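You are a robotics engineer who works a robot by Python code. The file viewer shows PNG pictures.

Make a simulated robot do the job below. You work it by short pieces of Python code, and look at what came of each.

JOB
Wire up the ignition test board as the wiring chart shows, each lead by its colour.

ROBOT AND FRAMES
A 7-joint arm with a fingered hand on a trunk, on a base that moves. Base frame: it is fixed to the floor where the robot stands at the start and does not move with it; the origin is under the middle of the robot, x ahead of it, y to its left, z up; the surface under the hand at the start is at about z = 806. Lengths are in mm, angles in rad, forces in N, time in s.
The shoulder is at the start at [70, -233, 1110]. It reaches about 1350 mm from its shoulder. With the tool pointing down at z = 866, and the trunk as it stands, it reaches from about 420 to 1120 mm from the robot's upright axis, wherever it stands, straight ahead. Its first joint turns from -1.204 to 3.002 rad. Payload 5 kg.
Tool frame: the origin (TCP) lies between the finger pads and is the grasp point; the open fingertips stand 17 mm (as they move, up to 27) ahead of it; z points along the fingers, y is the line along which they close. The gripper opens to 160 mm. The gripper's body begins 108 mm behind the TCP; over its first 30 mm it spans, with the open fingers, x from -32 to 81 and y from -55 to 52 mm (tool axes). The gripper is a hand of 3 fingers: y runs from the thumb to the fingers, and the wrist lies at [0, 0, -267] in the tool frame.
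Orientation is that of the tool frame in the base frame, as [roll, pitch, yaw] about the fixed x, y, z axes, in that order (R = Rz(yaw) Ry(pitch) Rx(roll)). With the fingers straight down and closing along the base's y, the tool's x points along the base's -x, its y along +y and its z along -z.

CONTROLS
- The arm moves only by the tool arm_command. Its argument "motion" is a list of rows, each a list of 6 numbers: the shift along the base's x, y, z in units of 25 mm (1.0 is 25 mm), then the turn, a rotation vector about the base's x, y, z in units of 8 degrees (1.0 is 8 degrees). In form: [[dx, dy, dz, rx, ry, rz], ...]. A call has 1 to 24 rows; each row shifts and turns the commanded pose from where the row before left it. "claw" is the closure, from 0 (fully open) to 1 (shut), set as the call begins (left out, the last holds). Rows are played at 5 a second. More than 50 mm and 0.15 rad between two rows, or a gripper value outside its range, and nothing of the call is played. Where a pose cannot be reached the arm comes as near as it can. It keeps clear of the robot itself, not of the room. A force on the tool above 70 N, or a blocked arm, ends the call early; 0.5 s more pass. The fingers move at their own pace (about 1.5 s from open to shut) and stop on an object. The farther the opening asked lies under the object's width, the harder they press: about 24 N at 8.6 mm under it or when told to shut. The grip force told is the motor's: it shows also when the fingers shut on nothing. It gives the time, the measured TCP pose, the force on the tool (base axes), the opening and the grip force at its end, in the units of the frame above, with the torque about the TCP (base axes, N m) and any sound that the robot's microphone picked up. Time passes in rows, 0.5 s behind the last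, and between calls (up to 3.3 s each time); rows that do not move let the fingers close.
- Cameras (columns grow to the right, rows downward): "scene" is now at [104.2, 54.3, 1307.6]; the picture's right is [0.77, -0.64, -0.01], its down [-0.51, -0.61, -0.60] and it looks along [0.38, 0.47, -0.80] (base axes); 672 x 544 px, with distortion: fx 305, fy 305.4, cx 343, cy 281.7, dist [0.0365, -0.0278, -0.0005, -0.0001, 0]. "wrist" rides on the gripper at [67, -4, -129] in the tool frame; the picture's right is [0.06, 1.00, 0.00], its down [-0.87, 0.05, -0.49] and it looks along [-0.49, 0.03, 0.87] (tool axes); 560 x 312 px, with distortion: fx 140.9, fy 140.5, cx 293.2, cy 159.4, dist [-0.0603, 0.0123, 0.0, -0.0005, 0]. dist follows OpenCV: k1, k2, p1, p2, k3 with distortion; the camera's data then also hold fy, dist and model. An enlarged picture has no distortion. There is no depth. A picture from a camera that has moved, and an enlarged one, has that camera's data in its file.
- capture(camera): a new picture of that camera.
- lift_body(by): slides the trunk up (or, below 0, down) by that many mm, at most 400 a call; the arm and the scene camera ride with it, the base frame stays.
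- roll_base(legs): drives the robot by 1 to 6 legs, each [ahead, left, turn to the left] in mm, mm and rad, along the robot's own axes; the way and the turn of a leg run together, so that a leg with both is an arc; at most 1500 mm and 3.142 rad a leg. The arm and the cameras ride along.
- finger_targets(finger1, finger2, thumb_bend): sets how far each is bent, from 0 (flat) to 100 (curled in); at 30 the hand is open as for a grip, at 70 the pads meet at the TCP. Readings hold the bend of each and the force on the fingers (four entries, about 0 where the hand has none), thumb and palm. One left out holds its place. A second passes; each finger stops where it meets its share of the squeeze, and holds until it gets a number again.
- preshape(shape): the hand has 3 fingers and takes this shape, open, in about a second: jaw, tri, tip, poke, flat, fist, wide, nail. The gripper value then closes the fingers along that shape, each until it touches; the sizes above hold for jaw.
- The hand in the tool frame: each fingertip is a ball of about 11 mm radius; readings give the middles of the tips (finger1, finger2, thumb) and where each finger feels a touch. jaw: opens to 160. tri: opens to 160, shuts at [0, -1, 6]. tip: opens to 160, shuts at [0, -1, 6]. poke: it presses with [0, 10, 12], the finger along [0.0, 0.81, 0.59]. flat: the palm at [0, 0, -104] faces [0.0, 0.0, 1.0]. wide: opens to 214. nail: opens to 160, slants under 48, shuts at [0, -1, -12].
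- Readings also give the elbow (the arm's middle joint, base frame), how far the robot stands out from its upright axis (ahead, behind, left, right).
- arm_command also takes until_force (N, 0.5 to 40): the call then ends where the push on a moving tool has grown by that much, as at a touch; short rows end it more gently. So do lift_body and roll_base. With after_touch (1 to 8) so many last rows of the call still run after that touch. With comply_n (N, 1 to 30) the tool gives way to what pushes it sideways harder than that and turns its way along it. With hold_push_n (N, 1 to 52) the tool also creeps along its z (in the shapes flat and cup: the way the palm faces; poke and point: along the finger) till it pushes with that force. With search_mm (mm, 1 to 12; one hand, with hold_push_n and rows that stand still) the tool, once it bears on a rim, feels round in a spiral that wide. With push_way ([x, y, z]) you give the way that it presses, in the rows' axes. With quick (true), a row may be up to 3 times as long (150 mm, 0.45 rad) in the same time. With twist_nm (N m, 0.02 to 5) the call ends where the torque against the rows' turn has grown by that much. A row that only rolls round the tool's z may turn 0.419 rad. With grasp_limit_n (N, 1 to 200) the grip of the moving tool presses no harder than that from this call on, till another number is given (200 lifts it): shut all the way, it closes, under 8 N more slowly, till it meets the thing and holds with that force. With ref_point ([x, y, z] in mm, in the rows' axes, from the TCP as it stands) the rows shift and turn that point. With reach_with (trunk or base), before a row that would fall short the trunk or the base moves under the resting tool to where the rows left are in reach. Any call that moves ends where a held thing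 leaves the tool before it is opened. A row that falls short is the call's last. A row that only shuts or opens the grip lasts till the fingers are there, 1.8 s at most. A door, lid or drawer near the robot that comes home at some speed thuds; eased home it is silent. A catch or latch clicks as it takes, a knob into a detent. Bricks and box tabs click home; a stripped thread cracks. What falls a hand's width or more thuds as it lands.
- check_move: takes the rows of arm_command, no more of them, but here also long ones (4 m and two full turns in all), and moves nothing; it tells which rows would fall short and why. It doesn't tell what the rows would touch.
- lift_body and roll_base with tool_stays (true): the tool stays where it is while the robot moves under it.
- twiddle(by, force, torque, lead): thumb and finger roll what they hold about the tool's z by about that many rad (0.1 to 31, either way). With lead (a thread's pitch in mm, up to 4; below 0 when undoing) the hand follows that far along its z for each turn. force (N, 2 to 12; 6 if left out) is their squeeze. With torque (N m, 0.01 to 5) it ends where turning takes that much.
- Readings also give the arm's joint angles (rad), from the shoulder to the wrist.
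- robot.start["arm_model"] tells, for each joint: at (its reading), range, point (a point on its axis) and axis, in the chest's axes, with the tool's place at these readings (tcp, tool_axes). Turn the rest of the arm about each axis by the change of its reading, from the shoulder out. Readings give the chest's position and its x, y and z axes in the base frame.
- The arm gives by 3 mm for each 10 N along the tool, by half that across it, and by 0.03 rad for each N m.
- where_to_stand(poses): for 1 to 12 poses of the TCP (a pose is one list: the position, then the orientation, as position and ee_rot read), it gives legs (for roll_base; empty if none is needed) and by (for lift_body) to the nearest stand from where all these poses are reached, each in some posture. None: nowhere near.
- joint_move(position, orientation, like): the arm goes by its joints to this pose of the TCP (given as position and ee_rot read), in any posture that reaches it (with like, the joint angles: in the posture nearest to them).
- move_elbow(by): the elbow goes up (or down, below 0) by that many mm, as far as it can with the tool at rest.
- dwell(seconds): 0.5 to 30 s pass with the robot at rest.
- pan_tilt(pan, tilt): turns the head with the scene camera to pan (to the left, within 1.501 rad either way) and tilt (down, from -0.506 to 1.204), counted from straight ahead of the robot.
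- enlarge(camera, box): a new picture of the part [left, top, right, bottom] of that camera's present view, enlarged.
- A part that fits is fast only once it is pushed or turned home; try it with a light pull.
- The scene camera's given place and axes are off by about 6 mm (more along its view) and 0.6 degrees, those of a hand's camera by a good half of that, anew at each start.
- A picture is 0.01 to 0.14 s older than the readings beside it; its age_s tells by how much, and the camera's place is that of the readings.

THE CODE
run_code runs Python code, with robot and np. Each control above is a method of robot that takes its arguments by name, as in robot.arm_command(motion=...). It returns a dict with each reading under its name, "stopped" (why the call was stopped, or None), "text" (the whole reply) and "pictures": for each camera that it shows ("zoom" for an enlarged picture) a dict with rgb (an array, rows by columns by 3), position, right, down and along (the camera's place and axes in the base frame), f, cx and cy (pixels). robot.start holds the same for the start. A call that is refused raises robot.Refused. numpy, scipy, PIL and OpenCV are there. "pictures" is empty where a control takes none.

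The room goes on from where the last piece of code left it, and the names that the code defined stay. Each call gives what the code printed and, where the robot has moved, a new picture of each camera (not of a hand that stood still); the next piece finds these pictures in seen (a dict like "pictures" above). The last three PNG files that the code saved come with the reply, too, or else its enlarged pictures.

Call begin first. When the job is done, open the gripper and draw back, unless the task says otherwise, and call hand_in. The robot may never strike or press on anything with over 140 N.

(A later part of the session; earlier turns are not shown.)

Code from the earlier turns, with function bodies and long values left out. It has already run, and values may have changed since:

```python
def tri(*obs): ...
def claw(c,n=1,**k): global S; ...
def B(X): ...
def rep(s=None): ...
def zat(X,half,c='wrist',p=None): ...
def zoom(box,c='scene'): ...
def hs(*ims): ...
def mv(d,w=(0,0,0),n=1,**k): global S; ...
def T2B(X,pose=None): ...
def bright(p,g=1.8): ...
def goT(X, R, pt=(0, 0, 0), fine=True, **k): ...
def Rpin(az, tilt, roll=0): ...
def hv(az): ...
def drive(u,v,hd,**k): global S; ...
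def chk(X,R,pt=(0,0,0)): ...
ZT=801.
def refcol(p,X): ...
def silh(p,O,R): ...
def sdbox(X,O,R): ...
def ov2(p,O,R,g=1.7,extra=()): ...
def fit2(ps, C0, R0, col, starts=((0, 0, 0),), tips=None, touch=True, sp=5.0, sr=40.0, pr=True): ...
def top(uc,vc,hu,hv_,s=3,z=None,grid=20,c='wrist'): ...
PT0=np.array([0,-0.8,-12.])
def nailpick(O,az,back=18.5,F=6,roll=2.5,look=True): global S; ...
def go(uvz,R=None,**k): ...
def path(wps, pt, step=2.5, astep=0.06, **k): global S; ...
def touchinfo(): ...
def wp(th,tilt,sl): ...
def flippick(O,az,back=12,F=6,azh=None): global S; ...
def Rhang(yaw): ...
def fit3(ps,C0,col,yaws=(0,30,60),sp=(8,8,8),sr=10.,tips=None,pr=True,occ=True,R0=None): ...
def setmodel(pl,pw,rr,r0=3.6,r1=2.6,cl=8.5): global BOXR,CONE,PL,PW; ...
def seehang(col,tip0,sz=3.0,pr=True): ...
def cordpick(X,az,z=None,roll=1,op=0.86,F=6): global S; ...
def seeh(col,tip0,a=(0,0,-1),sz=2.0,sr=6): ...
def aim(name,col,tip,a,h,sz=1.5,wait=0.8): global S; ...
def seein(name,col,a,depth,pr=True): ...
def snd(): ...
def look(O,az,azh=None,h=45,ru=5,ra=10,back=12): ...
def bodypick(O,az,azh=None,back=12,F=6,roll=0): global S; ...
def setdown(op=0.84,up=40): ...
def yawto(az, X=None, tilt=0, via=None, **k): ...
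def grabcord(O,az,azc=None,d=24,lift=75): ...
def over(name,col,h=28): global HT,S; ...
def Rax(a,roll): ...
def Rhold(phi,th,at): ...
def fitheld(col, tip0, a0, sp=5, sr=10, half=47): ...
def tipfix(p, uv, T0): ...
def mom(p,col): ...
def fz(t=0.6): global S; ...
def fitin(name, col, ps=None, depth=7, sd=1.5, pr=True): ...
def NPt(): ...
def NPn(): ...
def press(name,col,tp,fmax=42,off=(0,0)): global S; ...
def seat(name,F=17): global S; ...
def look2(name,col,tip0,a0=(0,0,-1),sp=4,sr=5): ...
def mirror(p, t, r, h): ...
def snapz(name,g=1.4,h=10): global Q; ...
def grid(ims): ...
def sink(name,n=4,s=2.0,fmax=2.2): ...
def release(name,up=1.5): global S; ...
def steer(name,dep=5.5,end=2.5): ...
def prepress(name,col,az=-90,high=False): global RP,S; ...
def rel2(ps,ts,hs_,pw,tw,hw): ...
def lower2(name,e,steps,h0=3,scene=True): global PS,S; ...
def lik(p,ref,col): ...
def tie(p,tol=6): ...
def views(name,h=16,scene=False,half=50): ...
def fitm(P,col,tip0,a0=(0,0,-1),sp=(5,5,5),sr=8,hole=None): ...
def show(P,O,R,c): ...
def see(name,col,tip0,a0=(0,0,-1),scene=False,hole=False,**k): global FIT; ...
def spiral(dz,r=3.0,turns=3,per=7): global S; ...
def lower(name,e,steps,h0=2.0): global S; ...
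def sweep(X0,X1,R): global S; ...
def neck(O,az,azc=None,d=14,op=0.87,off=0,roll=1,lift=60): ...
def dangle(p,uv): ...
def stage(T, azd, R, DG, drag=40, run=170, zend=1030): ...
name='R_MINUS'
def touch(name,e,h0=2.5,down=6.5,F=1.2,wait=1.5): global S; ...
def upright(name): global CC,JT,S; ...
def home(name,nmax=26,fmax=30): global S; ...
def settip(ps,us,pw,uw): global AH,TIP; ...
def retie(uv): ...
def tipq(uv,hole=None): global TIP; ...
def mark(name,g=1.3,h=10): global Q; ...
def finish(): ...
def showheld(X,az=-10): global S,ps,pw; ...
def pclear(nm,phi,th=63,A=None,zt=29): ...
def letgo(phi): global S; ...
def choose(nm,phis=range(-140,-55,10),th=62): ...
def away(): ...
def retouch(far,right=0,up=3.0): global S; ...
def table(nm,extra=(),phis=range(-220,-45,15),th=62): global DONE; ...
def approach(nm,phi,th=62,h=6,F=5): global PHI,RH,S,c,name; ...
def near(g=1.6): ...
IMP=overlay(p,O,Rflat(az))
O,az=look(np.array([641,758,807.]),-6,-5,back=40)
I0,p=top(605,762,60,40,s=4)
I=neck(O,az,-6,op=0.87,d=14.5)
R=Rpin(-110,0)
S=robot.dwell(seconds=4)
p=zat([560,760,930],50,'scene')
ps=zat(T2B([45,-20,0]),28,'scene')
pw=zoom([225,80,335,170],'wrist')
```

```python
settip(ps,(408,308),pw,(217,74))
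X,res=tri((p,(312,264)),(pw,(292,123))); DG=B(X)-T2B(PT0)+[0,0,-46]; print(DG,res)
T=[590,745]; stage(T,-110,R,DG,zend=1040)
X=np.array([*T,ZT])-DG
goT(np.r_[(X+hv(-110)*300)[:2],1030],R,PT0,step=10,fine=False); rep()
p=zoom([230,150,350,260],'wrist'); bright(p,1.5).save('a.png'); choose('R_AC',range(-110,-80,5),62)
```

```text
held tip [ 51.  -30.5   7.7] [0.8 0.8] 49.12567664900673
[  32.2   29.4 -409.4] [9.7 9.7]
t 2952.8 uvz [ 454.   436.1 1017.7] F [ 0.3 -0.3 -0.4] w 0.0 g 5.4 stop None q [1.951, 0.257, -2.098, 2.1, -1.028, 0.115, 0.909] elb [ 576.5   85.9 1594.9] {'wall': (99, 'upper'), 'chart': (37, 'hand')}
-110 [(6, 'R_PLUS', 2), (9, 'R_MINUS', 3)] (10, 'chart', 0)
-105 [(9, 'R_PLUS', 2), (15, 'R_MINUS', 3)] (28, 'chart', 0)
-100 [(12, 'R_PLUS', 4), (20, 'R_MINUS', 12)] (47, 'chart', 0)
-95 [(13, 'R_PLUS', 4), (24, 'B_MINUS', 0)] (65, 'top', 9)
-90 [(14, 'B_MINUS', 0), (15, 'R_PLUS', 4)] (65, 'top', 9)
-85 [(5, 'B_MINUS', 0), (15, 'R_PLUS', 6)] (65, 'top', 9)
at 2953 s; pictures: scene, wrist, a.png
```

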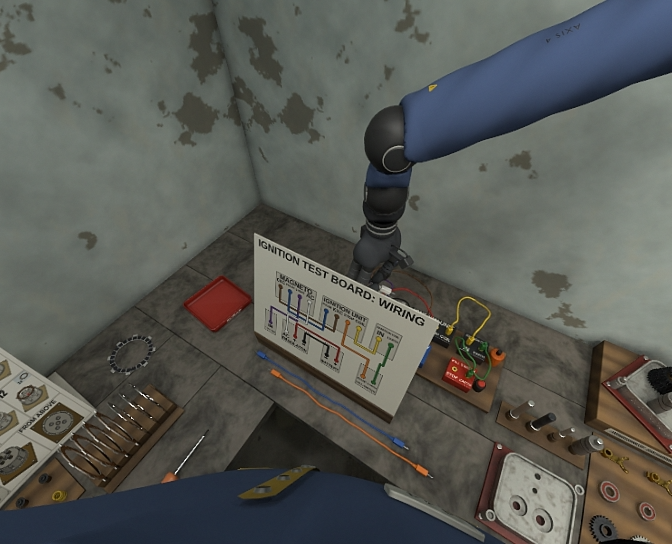

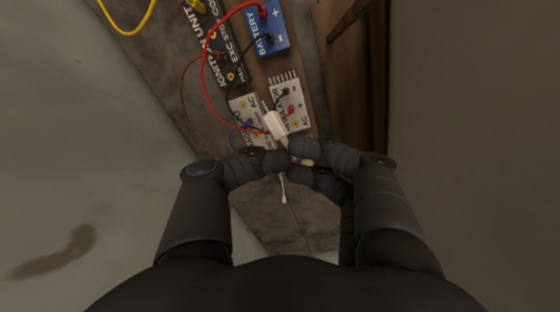

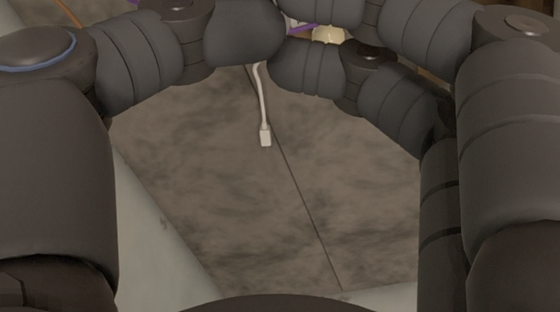

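```python
approach('R_AC',-97,th=62)
```

```text
(58, 'chart', 0) cam [402.2 324.8 894.6]
stop None
t 2962.5 uvz [452.8 471.  909.9] F [-0.2  0.5 -1.3] w 0.0 g 4.8 stop None q [1.253, 0.803, -2.082, 2.178, 0.192, -0.4, 0.075] elb [ 544.1 -211.3 1263.9] {'chart': (44, 'hand'), 'top': (84, 'hand')}
[267.  98.] [274. 137.] []
at 2963 s; pictures: scene, wrist, a.png
```

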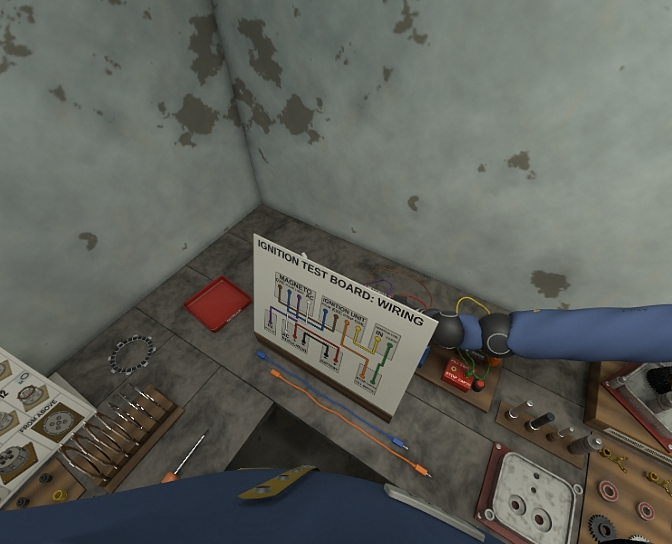

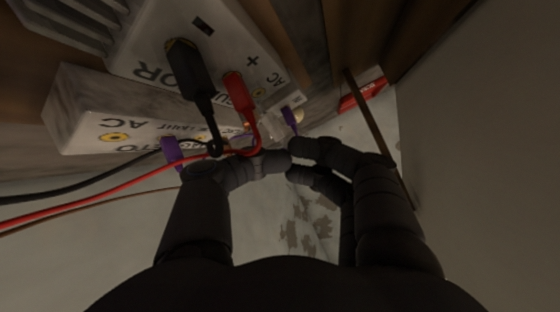

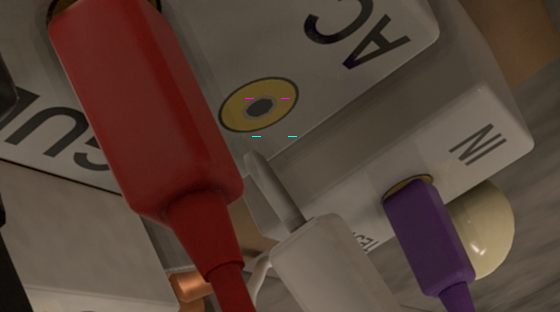

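```python
e=tipq((248,152),(260,107)); e=e-away()*1.5; touch(name,e); near()
```

```text
off [0.4 0.1 0. ]
TIP [ 48.5 -34.6   6.4] e [ 4.4 -2.2  6.3]
[255. 105.] [263. 122.] []
tip z [ 0.6  1.7 -3. ] False [-0.1  0.2  1.7]
[258. 103.] [255.  88.] []
at 2969 s; pictures: scene, wrist, a.png
```

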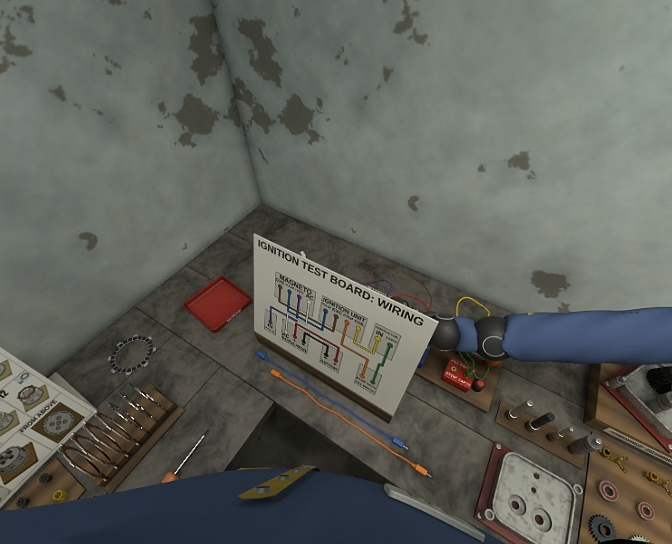

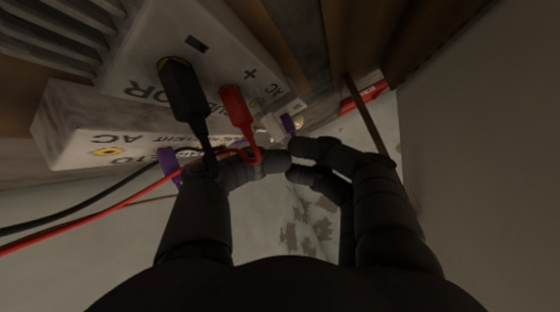

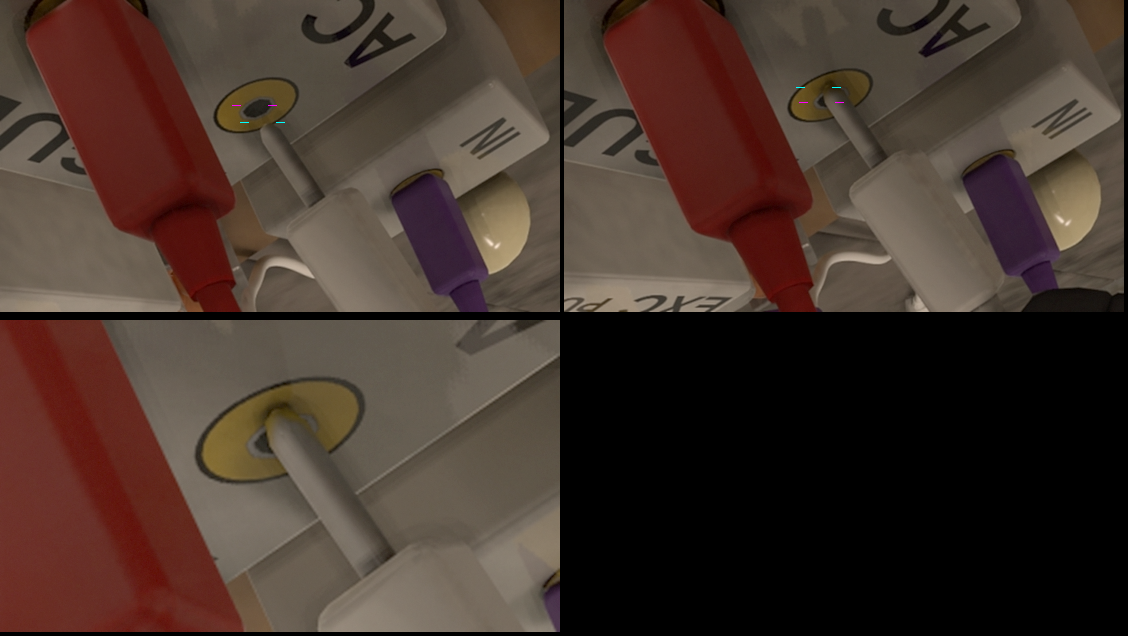

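```python
retouch(4.0,-0.3); near()
```

```text
[257. 102.] [256. 114.] []
tip [ 3.1  4.7 -5.4] True [ 0.2 -0.2  1.8]
[259. 104.] [249.  90.] []
at 2976 s; pictures: scene, wrist, a.png
```

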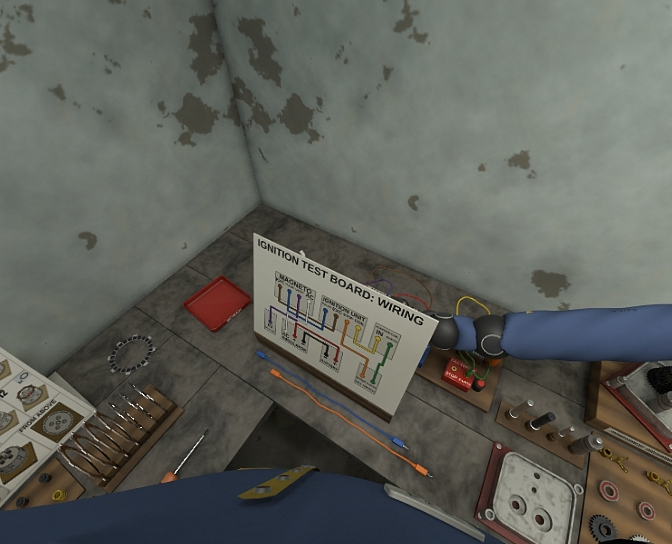

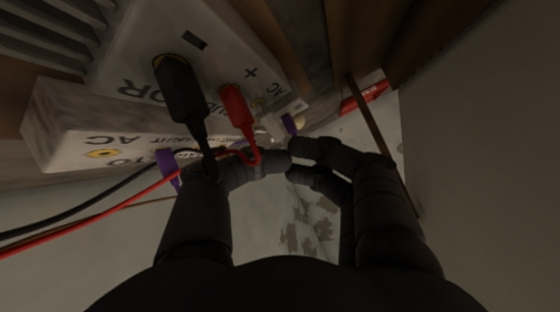

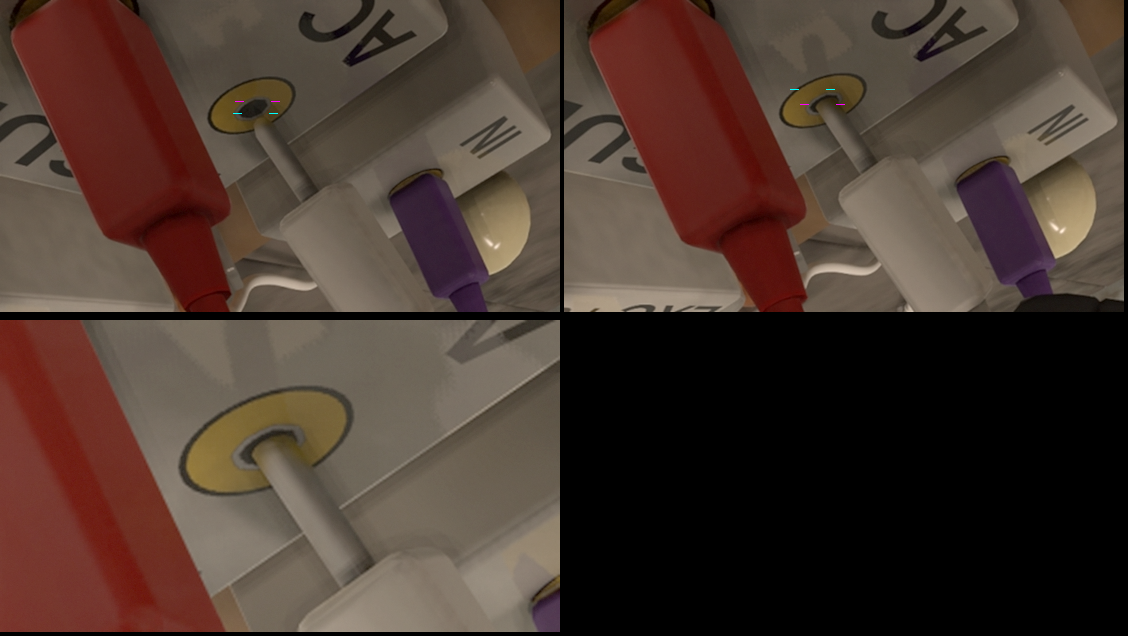

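```python
I=finish()
```

```text
JT [11.2 -5.5 -6. ] r0 [-0.9 16.3 42. ] [-2.4 13.  42.7]F2.2 [-0.5  8.2 42.3]F2.3 [ 1.9  5.5 42.1]F1.0 [-1.2 -1.6 41.7]F2.6
R_AC SNAP 41/5 38/2 38/4 38/6 36/7 36/9 35/12 32/8 seat 10 [ 0.6  0.2 31.6] [ 0.   0.6 10. ]
up [-0.5 -0.5  0.1] None
t 3003.7 uvz [443.9 440.5 977.7] F [-0.5 -0.5  0.1] w 88.4 g 0.0 stop None q [1.857, 0.258, -2.054, 2.089, -1.084, 0.042, 1.234] elb [ 590.7   94.9 1541.2] {'wall': (86, 'upper'), 'chart': (34, 'hand')}
at 3004 s; pictures: scene, wrist, a.png
```

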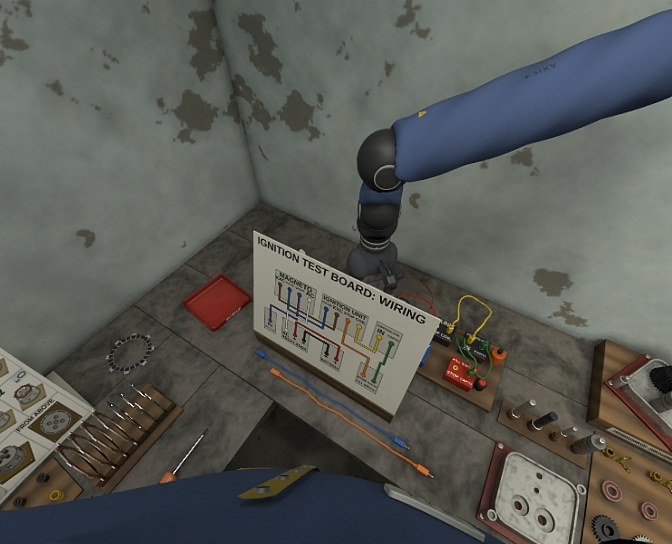

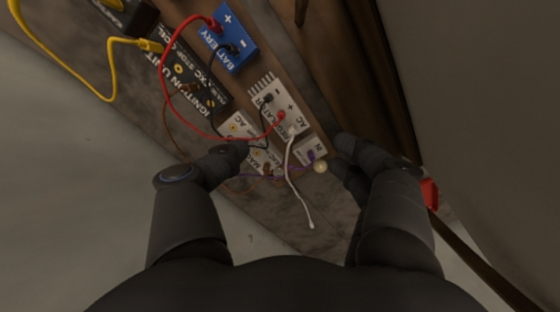

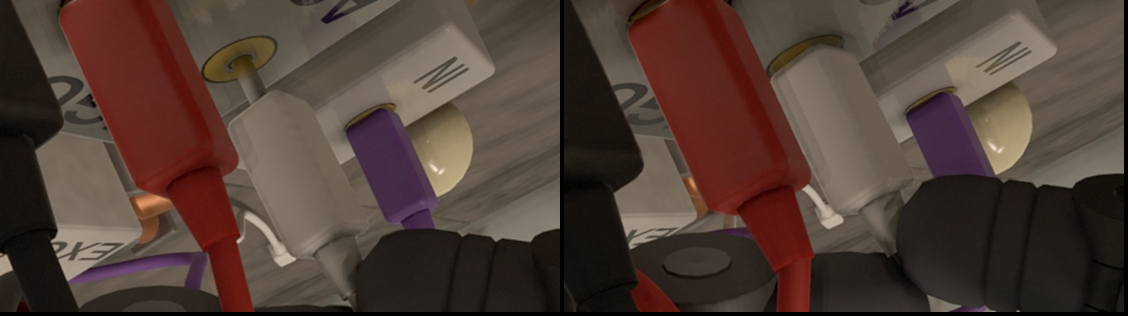

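```python
mv([40,0,60],n=4); claw(0.87,3)
yawto(-40,[540,580,1050]); yawto(75,[585,690,940]); rep()
I,p=top(590,710,80,110,s=4); I.save('a.png')
```

```text
t 3016.4 uvz [584.9 688.5 928. ] F [ 0.6 -0.6  0.1] w 20.6 g 0.0 stop None q [1.826, -0.176, -2.274, 1.314, -0.892, 0.417, -2.555] elb [ 511.8  316.5 1513.2] {'wall': (89, 'hand')}
at 3016 s; pictures: scene, wrist, a.png
```

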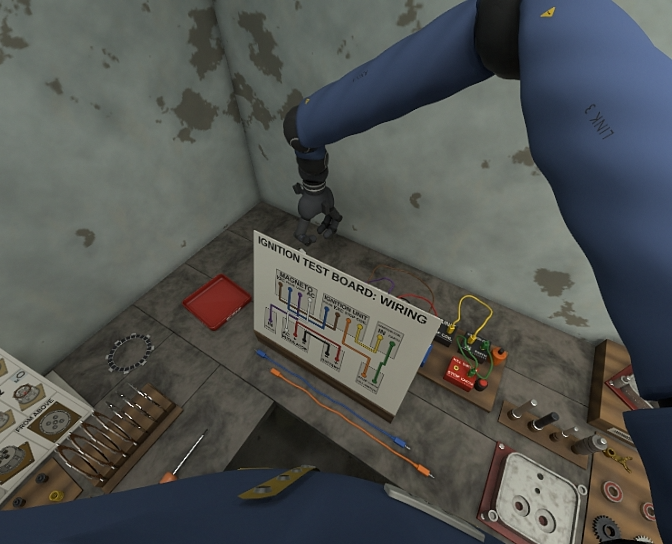

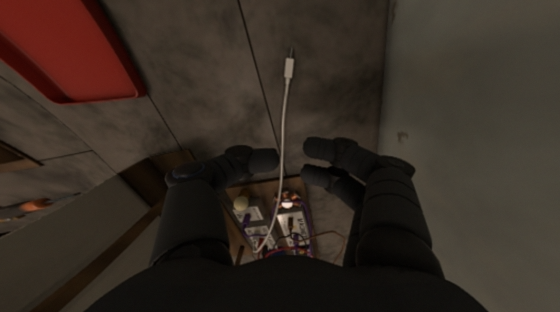

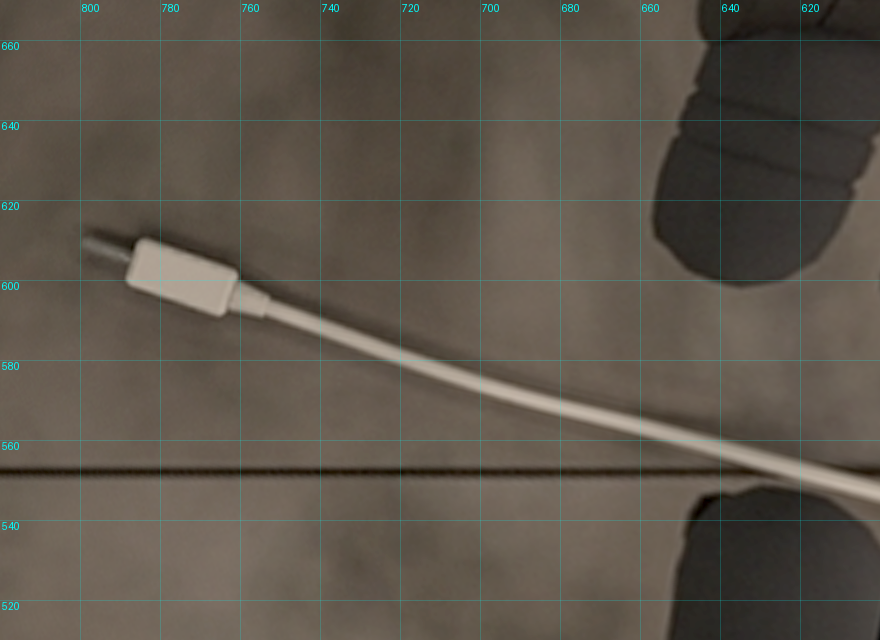

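```python
O,az=look(np.array([605.5,787,807.]),70,69,back=40)
I0,p=top(592,750,50,50,s=4)
neck(O,az,68,op=0.87,d=14.5,lift=16); mv([-8,-20,44],n=6); I=bright(zoom([235,100,345,190],'wrist'),1.7); hs(IMP,I0,I).save('b.png'); rep()
```

```text
plug [606.  783.4 807. ] 70.6 93
down -0.0
shut 0.0 [[15.5, 5.5, -11.7], [-15.2, 5.8, -11.3], [-0.3, -11.2, -13.5]] [[14.7, -2.6, -8.5], [-14.9, 6.4, -1.7], [-0.5, -11.8, -1.0]] [0.9, 0.3, 0.0, 0.0, 1.8, 0.0]
t 3028.3 uvz [580.4 717.8 856. ] F [-0.3  0.3 -0.7] w 0.0 g 12.2 stop None q [1.656, -0.215, -2.199, 1.152, -1.004, 0.307, -2.546] elb [ 508.2  339.  1421.8] {'wall': (94, 'hand'), 'top': (84, 'hand')}
at 3028 s; pictures: scene, wrist, b.png
```

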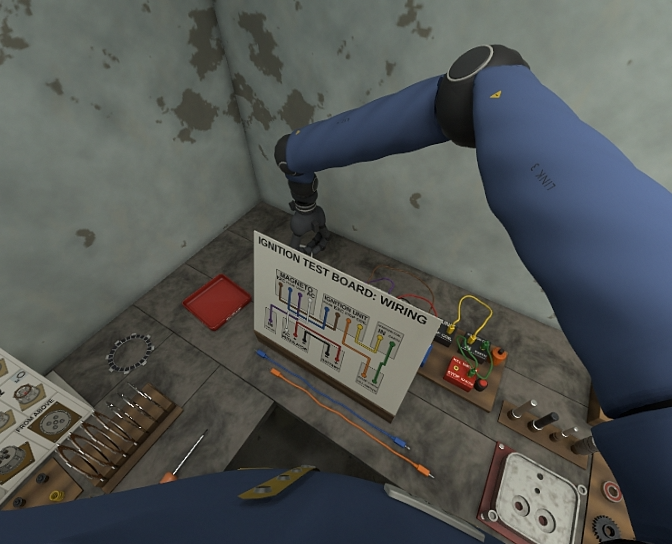

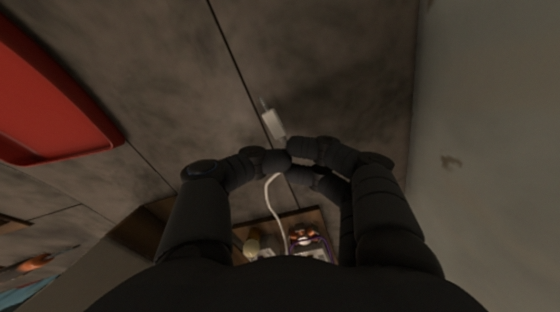

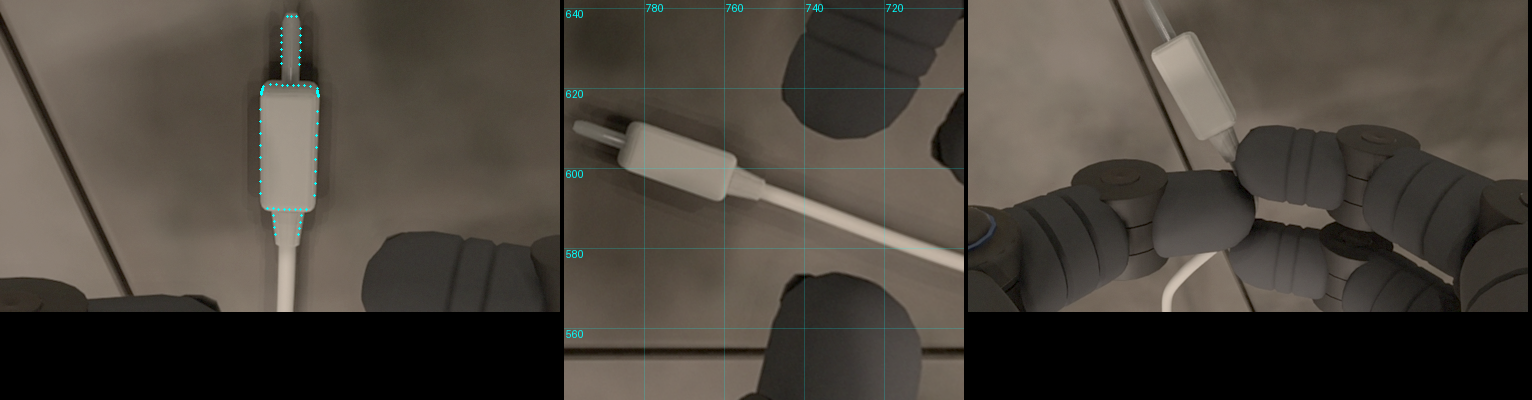

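```python
goT([565,650,1000],Rpin(60,0),PT0,step=14,fine=False)
goT([570,550,1110],Rpin(30,0),PT0,step=14,astep=0.1,fine=False)
goT([585,440,1140],Rpin(-30,0),PT0,step=14,astep=0.1,fine=False); rep()
goT([565,350,1110],Rpin(-85,0),PT0,step=14,astep=0.1,fine=False)
showheld([545,300,1080],az=-135)
```

```text
t 3036.7 uvz [ 583.7  439.7 1129.3] F [-0.2  0.3  0.4] w 0.0 g 9.5 stop None q [1.993, 0.365, -1.951, 1.866, -1.253, 0.309, -0.794] elb [ 572.4   26.8 1608.8] {'wall': (83, 'hand')}
t 3043.6 uvz [ 544.1  300.7 1069.6] F [-0.1 -0.4  0.3] w 0.0 g 5.1 stop None q [1.969, 0.592, -2.016, 2.142, -1.223, 0.159, 1.066] elb [ 575.3  -96.9 1571.1] {'wall': (101, 'upper')}
at 3044 s; pictures: scene, wrist, a.png
```

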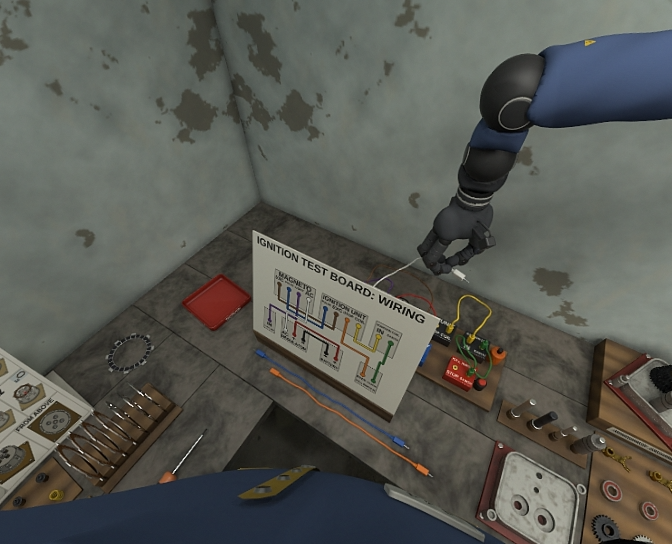

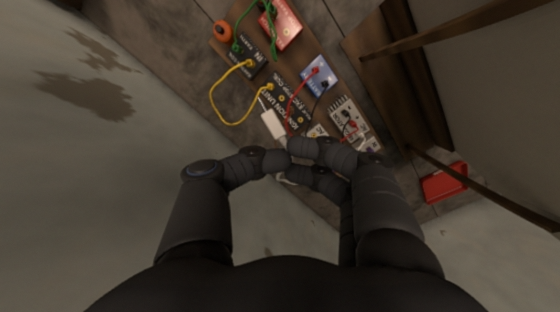

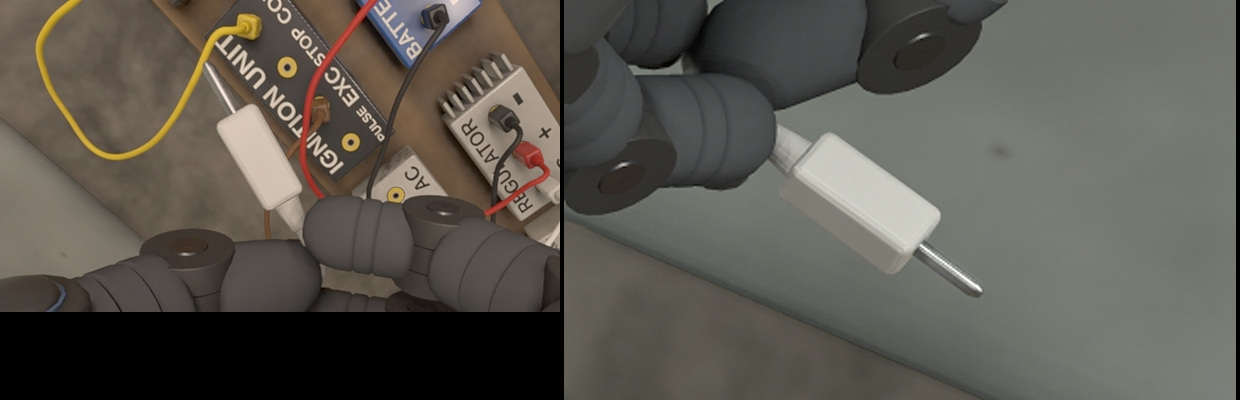

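```python
settip(ps,(418,294),pw,(206,62))
choose('M_AC',range(-105,-70,5),62)
approach('M_AC',-95,th=62)
```

```text
held tip [ 52.7 -32.5  -0.2] [0.5 0.5] 50.07682386381996
-105 [(7, 'B_PLUS', 0), (12, 'I_EXC', 12)] (64, 'top', 9)
-100 [(16, 'B_PLUS', 0), (17, 'I_EXC', 12)] (64, 'top', 9)
-95 [(21, 'M_LIGHT', 6), (23, 'I_EXC', 12)] (64, 'top', 9)
-90 [(18, 'I_COIL', 0), (22, 'M_LIGHT', 6)] (64, 'top', 9)
-85 [(10, 'I_COIL', 0), (22, 'M_LIGHT', 5)] (64, 'top', 9)
-80 [(4, 'I_COIL', 0), (21, 'M_LIGHT', 5)] (64, 'top', 9)
-75 [(3, 'I_COIL', 0), (21, 'M_LIGHT', 5)] (64, 'top', 9)
(65, 'top', 9) cam [497.7 255.6 895. ]
stop None
t 3054.3 uvz [545.  412.9 908.1] F [-0.2  0.4  0.2] w 0.0 g 4.6 stop None q [1.255, 0.948, -1.958, 2.072, 0.023, -0.136, 0.127] elb [ 513.7 -282.2 1277.4] {'top': (83, 'hand')}
[258. 105.] [279. 137.] []
at 3054 s; pictures: scene, wrist, a.png
```

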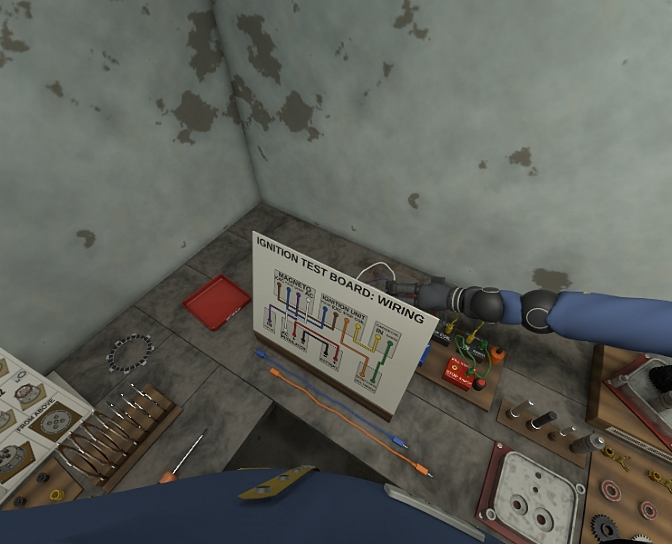

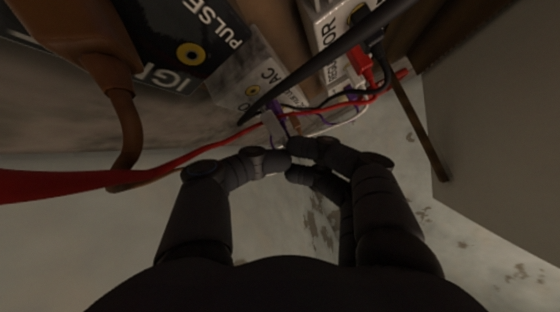

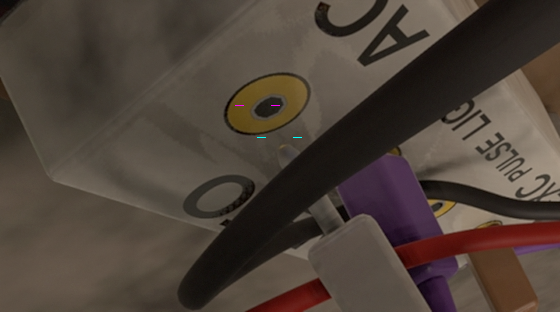

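```python
e=tipq((282,145),(267,106)); e=e-away()*2.0; touch(name,e); near()
```

```text
off [-0.3  1.7  0. ]
TIP [ 51.6 -32.2  -0.2] e [0.7 0.1 6.4]
[263. 104.] [269. 124.] []
tip z [ 0.8  3.8 -3.1] True [0.1 0.4 1.4]
[265. 103.] [255.  94.] []
at 3062 s; pictures: scene, wrist, a.png
```

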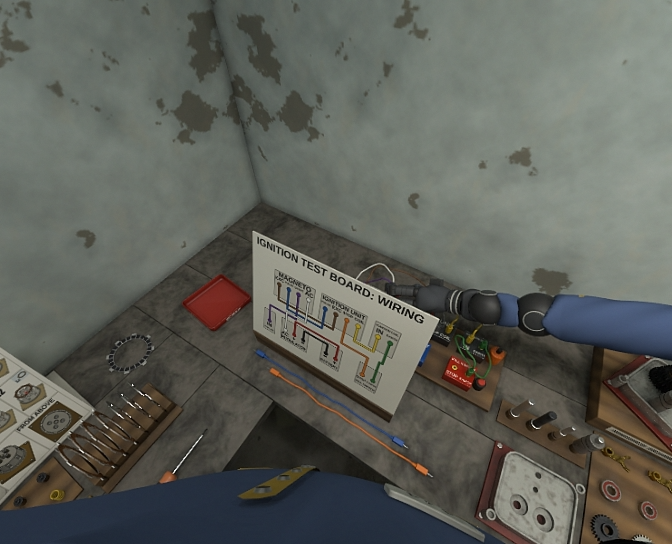

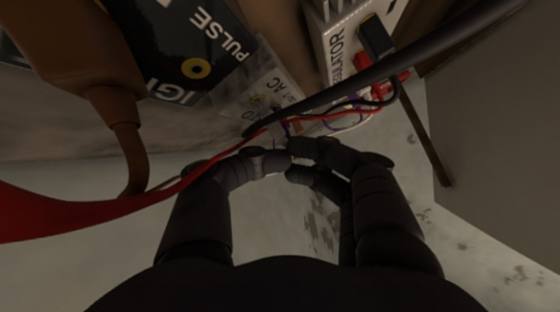

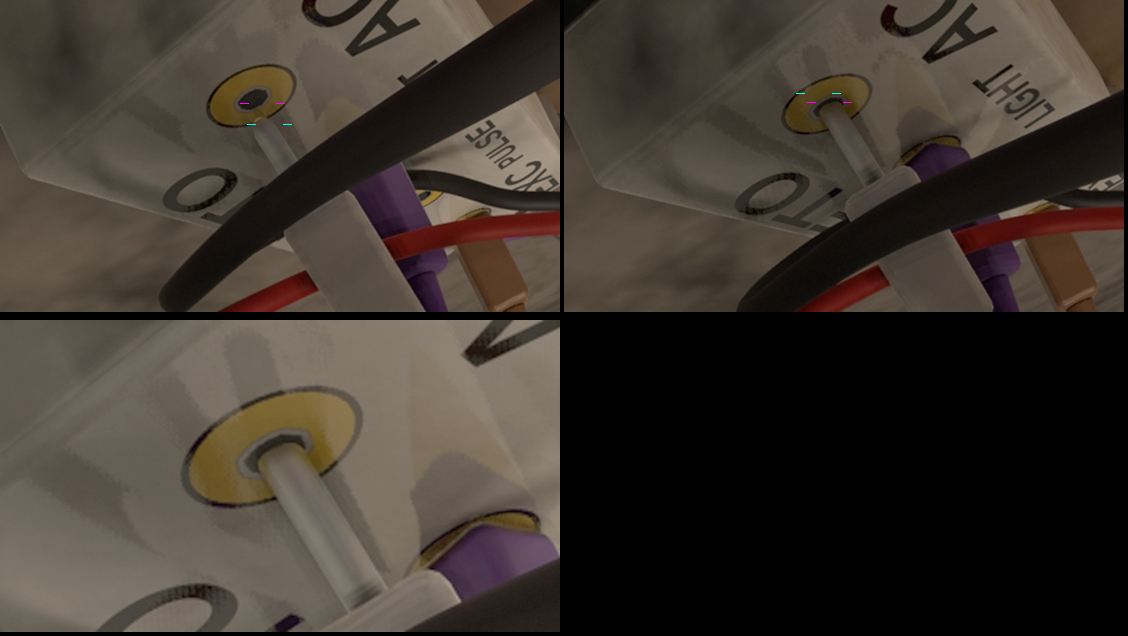

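```python
I=finish()
```

```text
JT [12.5 -6.4 -5.9] r0 [ 2.5 18.  41.3] [ 0.2 14.1 42.3]F0.4 [ 2.6  8.9 44.1]F2.2 [ 2.4  6.9 41.1]F3.7 [-1.8 -3.1 41.1]F0.9
M_AC SNAP 42/3 39/3 38/3 37/6 37/7 37/8 35/10 33/8 seat 9 [-0.4 -1.3 31.1] [ 0.1 -0.6  9.3]
up [-0.4 -0.6 -0.5] None
t 3089.8 uvz [536.8 377.2 982. ] F [-0.4 -0.6 -0.5] w 88.1 g 0.0 stop None q [1.805, 0.456, -1.995, 2.028, -1.194, 0.044, 0.979] elb [ 604.9  -13.1 1501.1] {'wall': (71, 'upper')}
at 3090 s; pictures: scene, wrist, a.png
```

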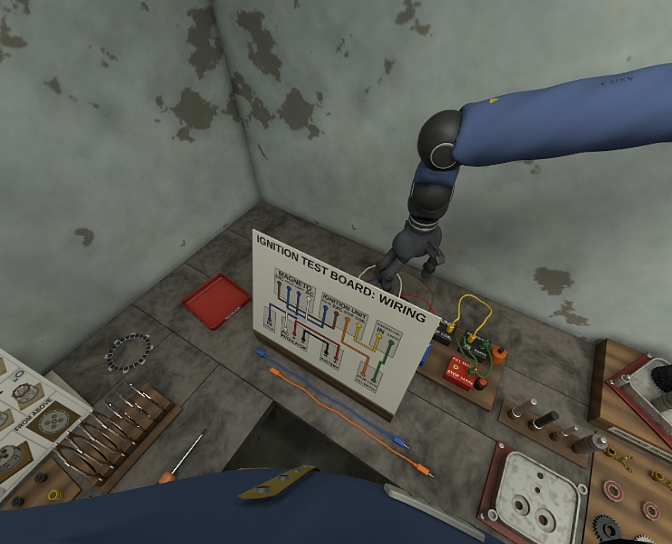

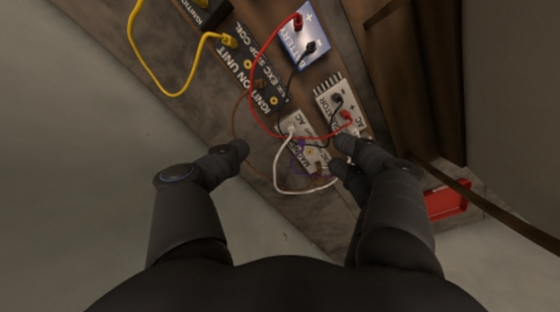

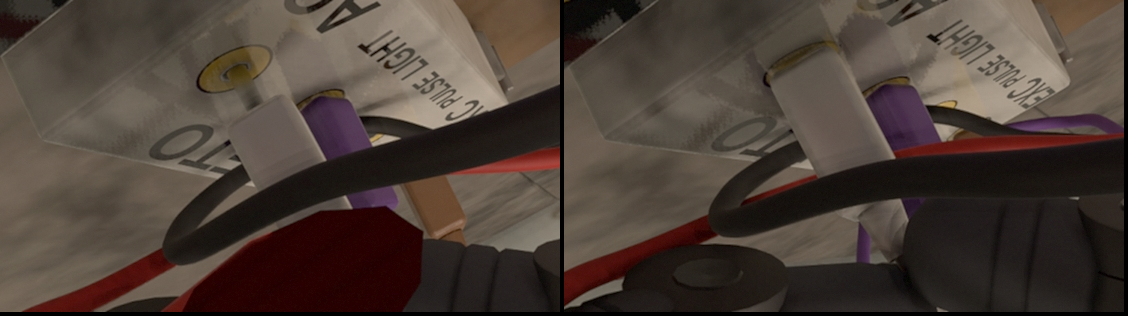

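```python
mv([0,0,70],n=4); claw(0.87,3)
yawto(-90,[500,130,1080]); 
drive(-340,211,20,tool_stays=True); rep()
goT([210,130,1040],Rpin(-90,0),PT0,step=20); goT([190,190,930],Rpin(-90,0),PT0,step=20); rep()
I,p=top(230,190,100,130,s=4); I.save('a.png')
```

```text
(array([-342.1,  213.9]), np.float64(19.556416829542112)) None
t 3103.4 uvz [ 499.8  127.  1066.2] F [-0.3  0.4 -0.4] w 21.3 g 0.1 stop None q [1.974, 0.84, -2.112, 1.798, -1.285, 0.195, -0.312] elb [ 287.4 -230.4 1541.1] {}
t 3110.5 uvz [191.1 189.8 918.7] F [-0.   0.4 -0.9] w 21.3 g 0.1 stop None q [1.71, 0.728, -2.129, 2.361, -1.166, -0.257, 0.325] elb [ 335.1 -166.  1453.6] {'chart': (56, 'hand')}
at 3111 s; pictures: scene, wrist, a.png
```

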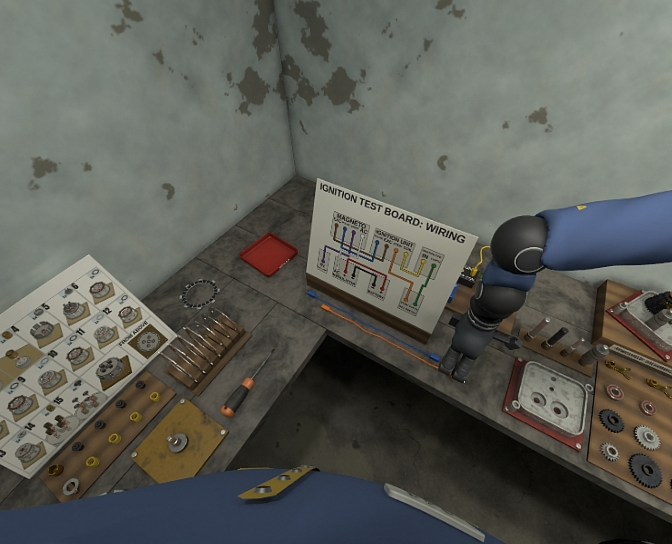

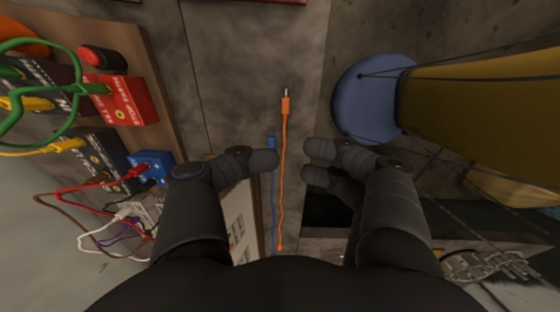

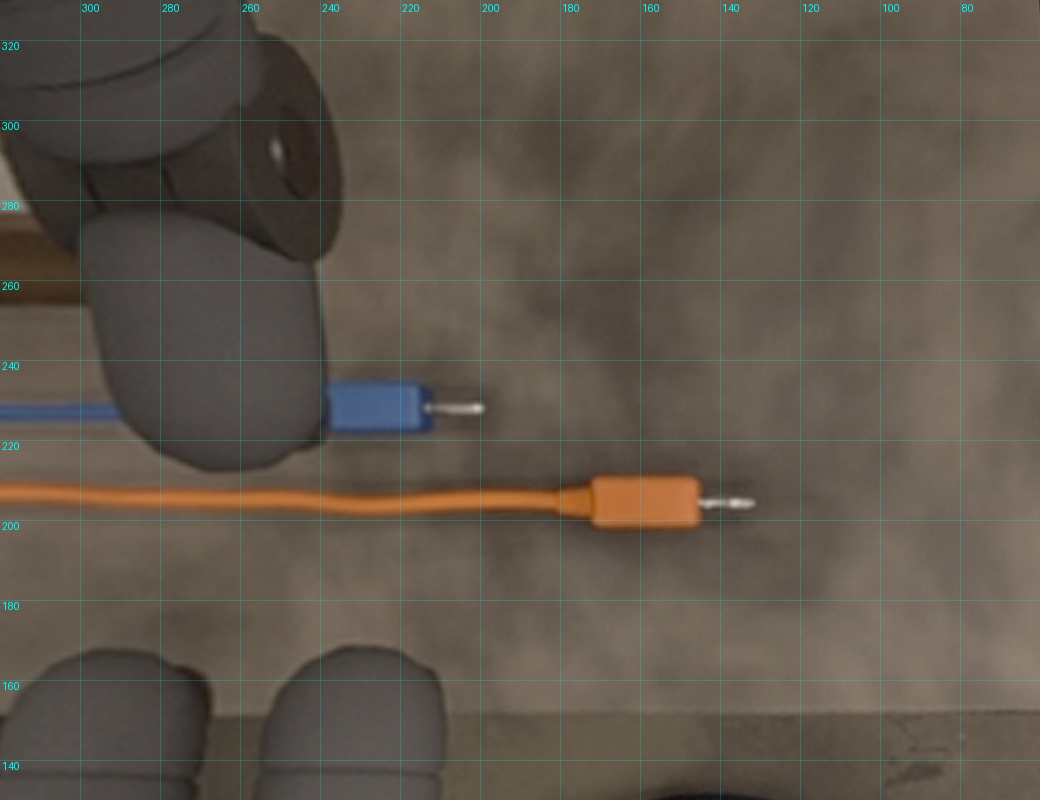

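```python
col='orange'
O,az=look(np.array([204.5,145,807.]),-90,-90,back=12); rep()
claw(0.82,3); print(S['width'])
bodypick(O,az,-90)
I=bright(zoom([235,80,345,170],'wrist'),1.6); hs(IMP,I).save('a.png'); rep()
```

```text
plug [203.7 147.2 807. ] -90.3 77
t 3112.4 uvz [200.8 156.9 844.1] F [-0.2  0.8 -0.6] w 21.3 g 0.1 stop None q [1.592, 0.794, -2.169, 2.278, -1.101, -0.36, 0.164] elb [ 323.9 -202.8 1398.2] {'chart': (75, 'hand'), 'top': (74, 'hand')}
26.8
down [-1.6 -0.6 -1.3] True
shut 9.2 [3.3, 1.6, 0.0, 0.0, 3.3, 0.1]
up 8.0 None
t 3119.8 uvz [201.7 160.5 823.7] F [ 0.2 -1.8 -0.5] w 8.0 g 5.0 stop None q [1.539, 0.798, -2.157, 2.248, -1.077, -0.393, 0.136] elb [ 319.8 -201.8 1376.3] {'chart': (73, 'hand'), 'top': (52, 'hand')}
at 3120 s; pictures: scene, wrist, a.png
```

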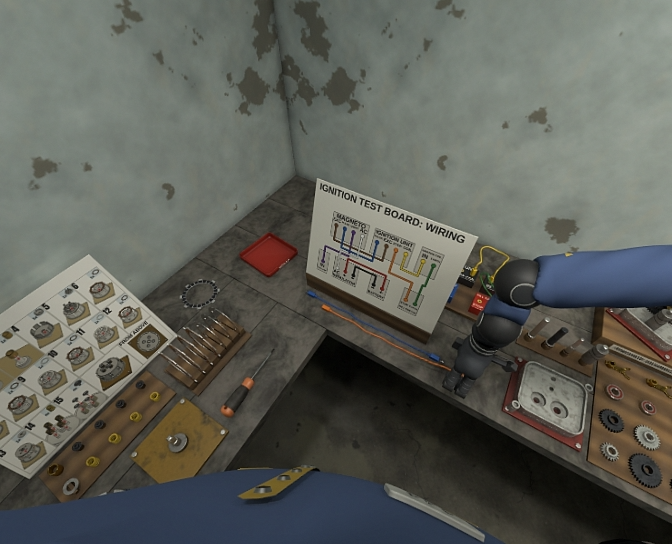

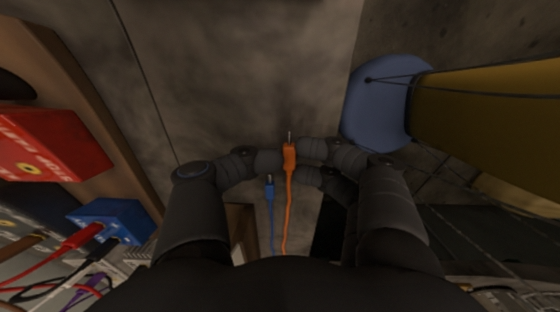

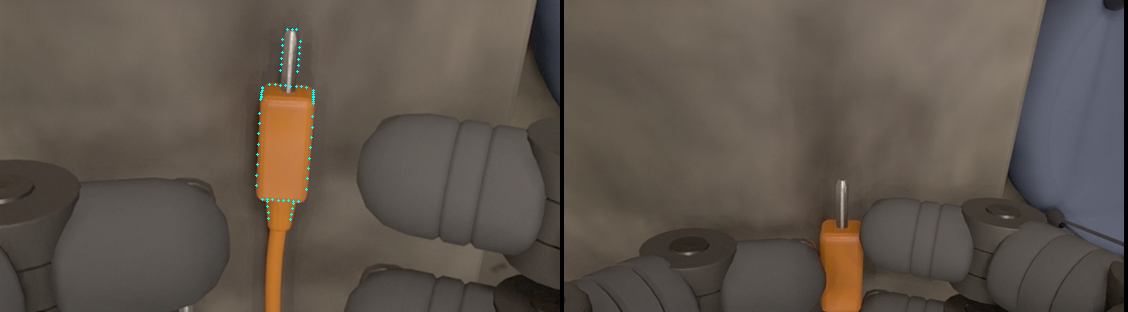

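```python
mv([6,-40,-8],n=6); setdown(op=0.82,up=30); 
O,az=look(O+[6,-40,0],-90,-90,back=40); rep()
I,p=top(215,160,45,80,s=5); hs(IMP,I).save('a.png')
```

```text
plug [212.6 105.1 807. ] -85.5 79
t 3127.6 uvz [209.  147.3 845.1] F [-0.8  0.1  0.8] w 28.6 g 0.1 stop None q [1.562, 0.831, -2.126, 2.267, -1.134, -0.356, 0.131] elb [ 311.8 -222.8 1385.2] {'chart': (85, 'hand'), 'top': (74, 'hand')}
at 3128 s; pictures: scene, wrist, a.png
```

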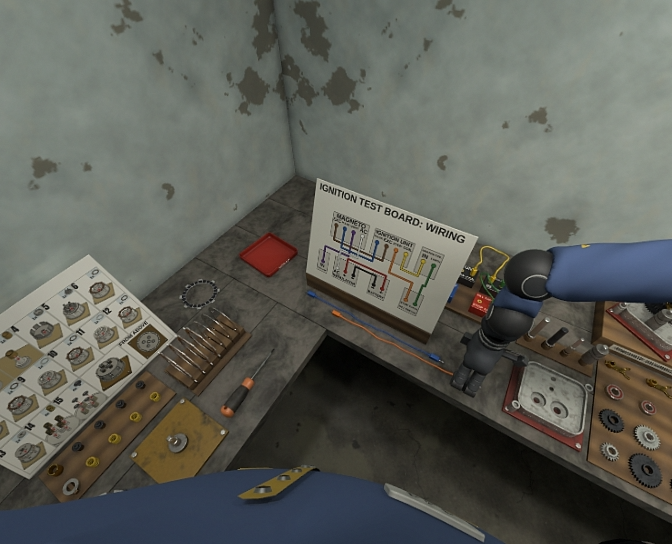

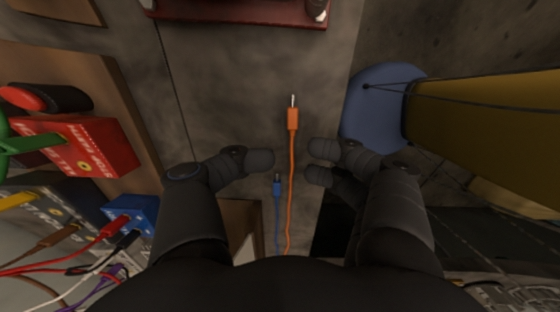

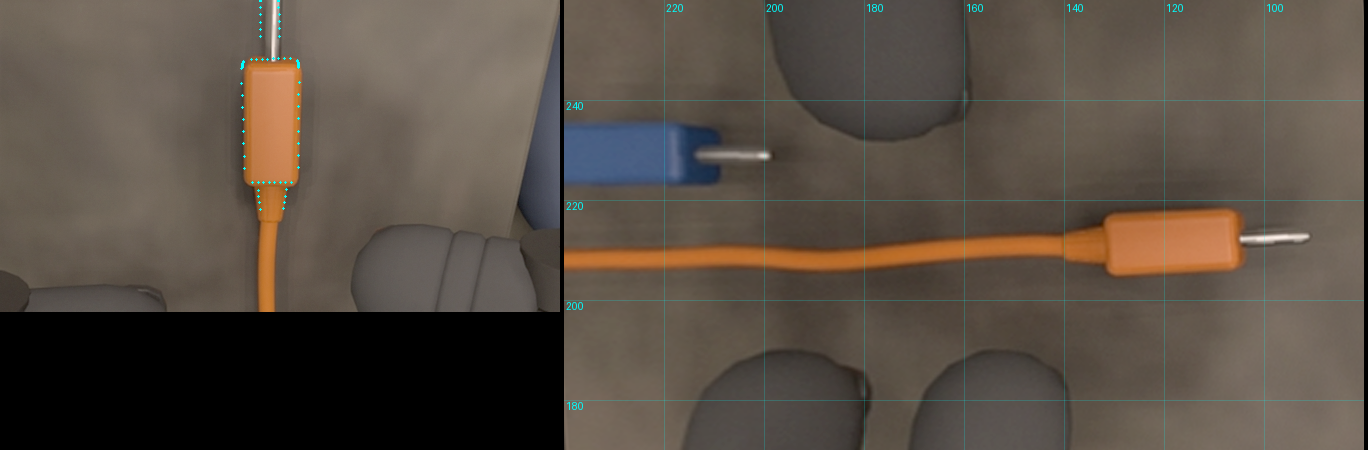

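```python
I=neck(O,az,-87,op=0.87,d=14.5); I.save('b.png'); rep()
print(chk([200,200,1285],Rpin(-100,0),PT0)[:200])
```

```text
down -0.7
shut 0.0 [[15.6, 7.6, -12.9], [-15.1, 6.2, -12.0], [0.4, -11.4, -13.8]] [[13.2, -1.6, -7.8], None, [-0.2, -11.0, -0.9]] [1.4, 0.0, 0.0, 0.0, 0.6, 0.0]
t 3137.7 uvz [207.2 152.6 859.8] F [-0.   0.4 -0.3] w 0.0 g 4.6 stop None q [1.595, 0.838, -2.107, 2.292, -1.152, -0.312, 0.105] elb [ 312.5 -223.1 1392.8] {'chart': (78, 'hand'), 'top': (86, 'hand')}
every row is in reach
fingertips at the last pose, as now bent (base frame): [[154.0, 217.0, 1284.0], [156.0, 247.0, 1283.0], [172.0, 232.0, 1286.0]]
at 3138 s; pictures: scene, wrist, b.png
```

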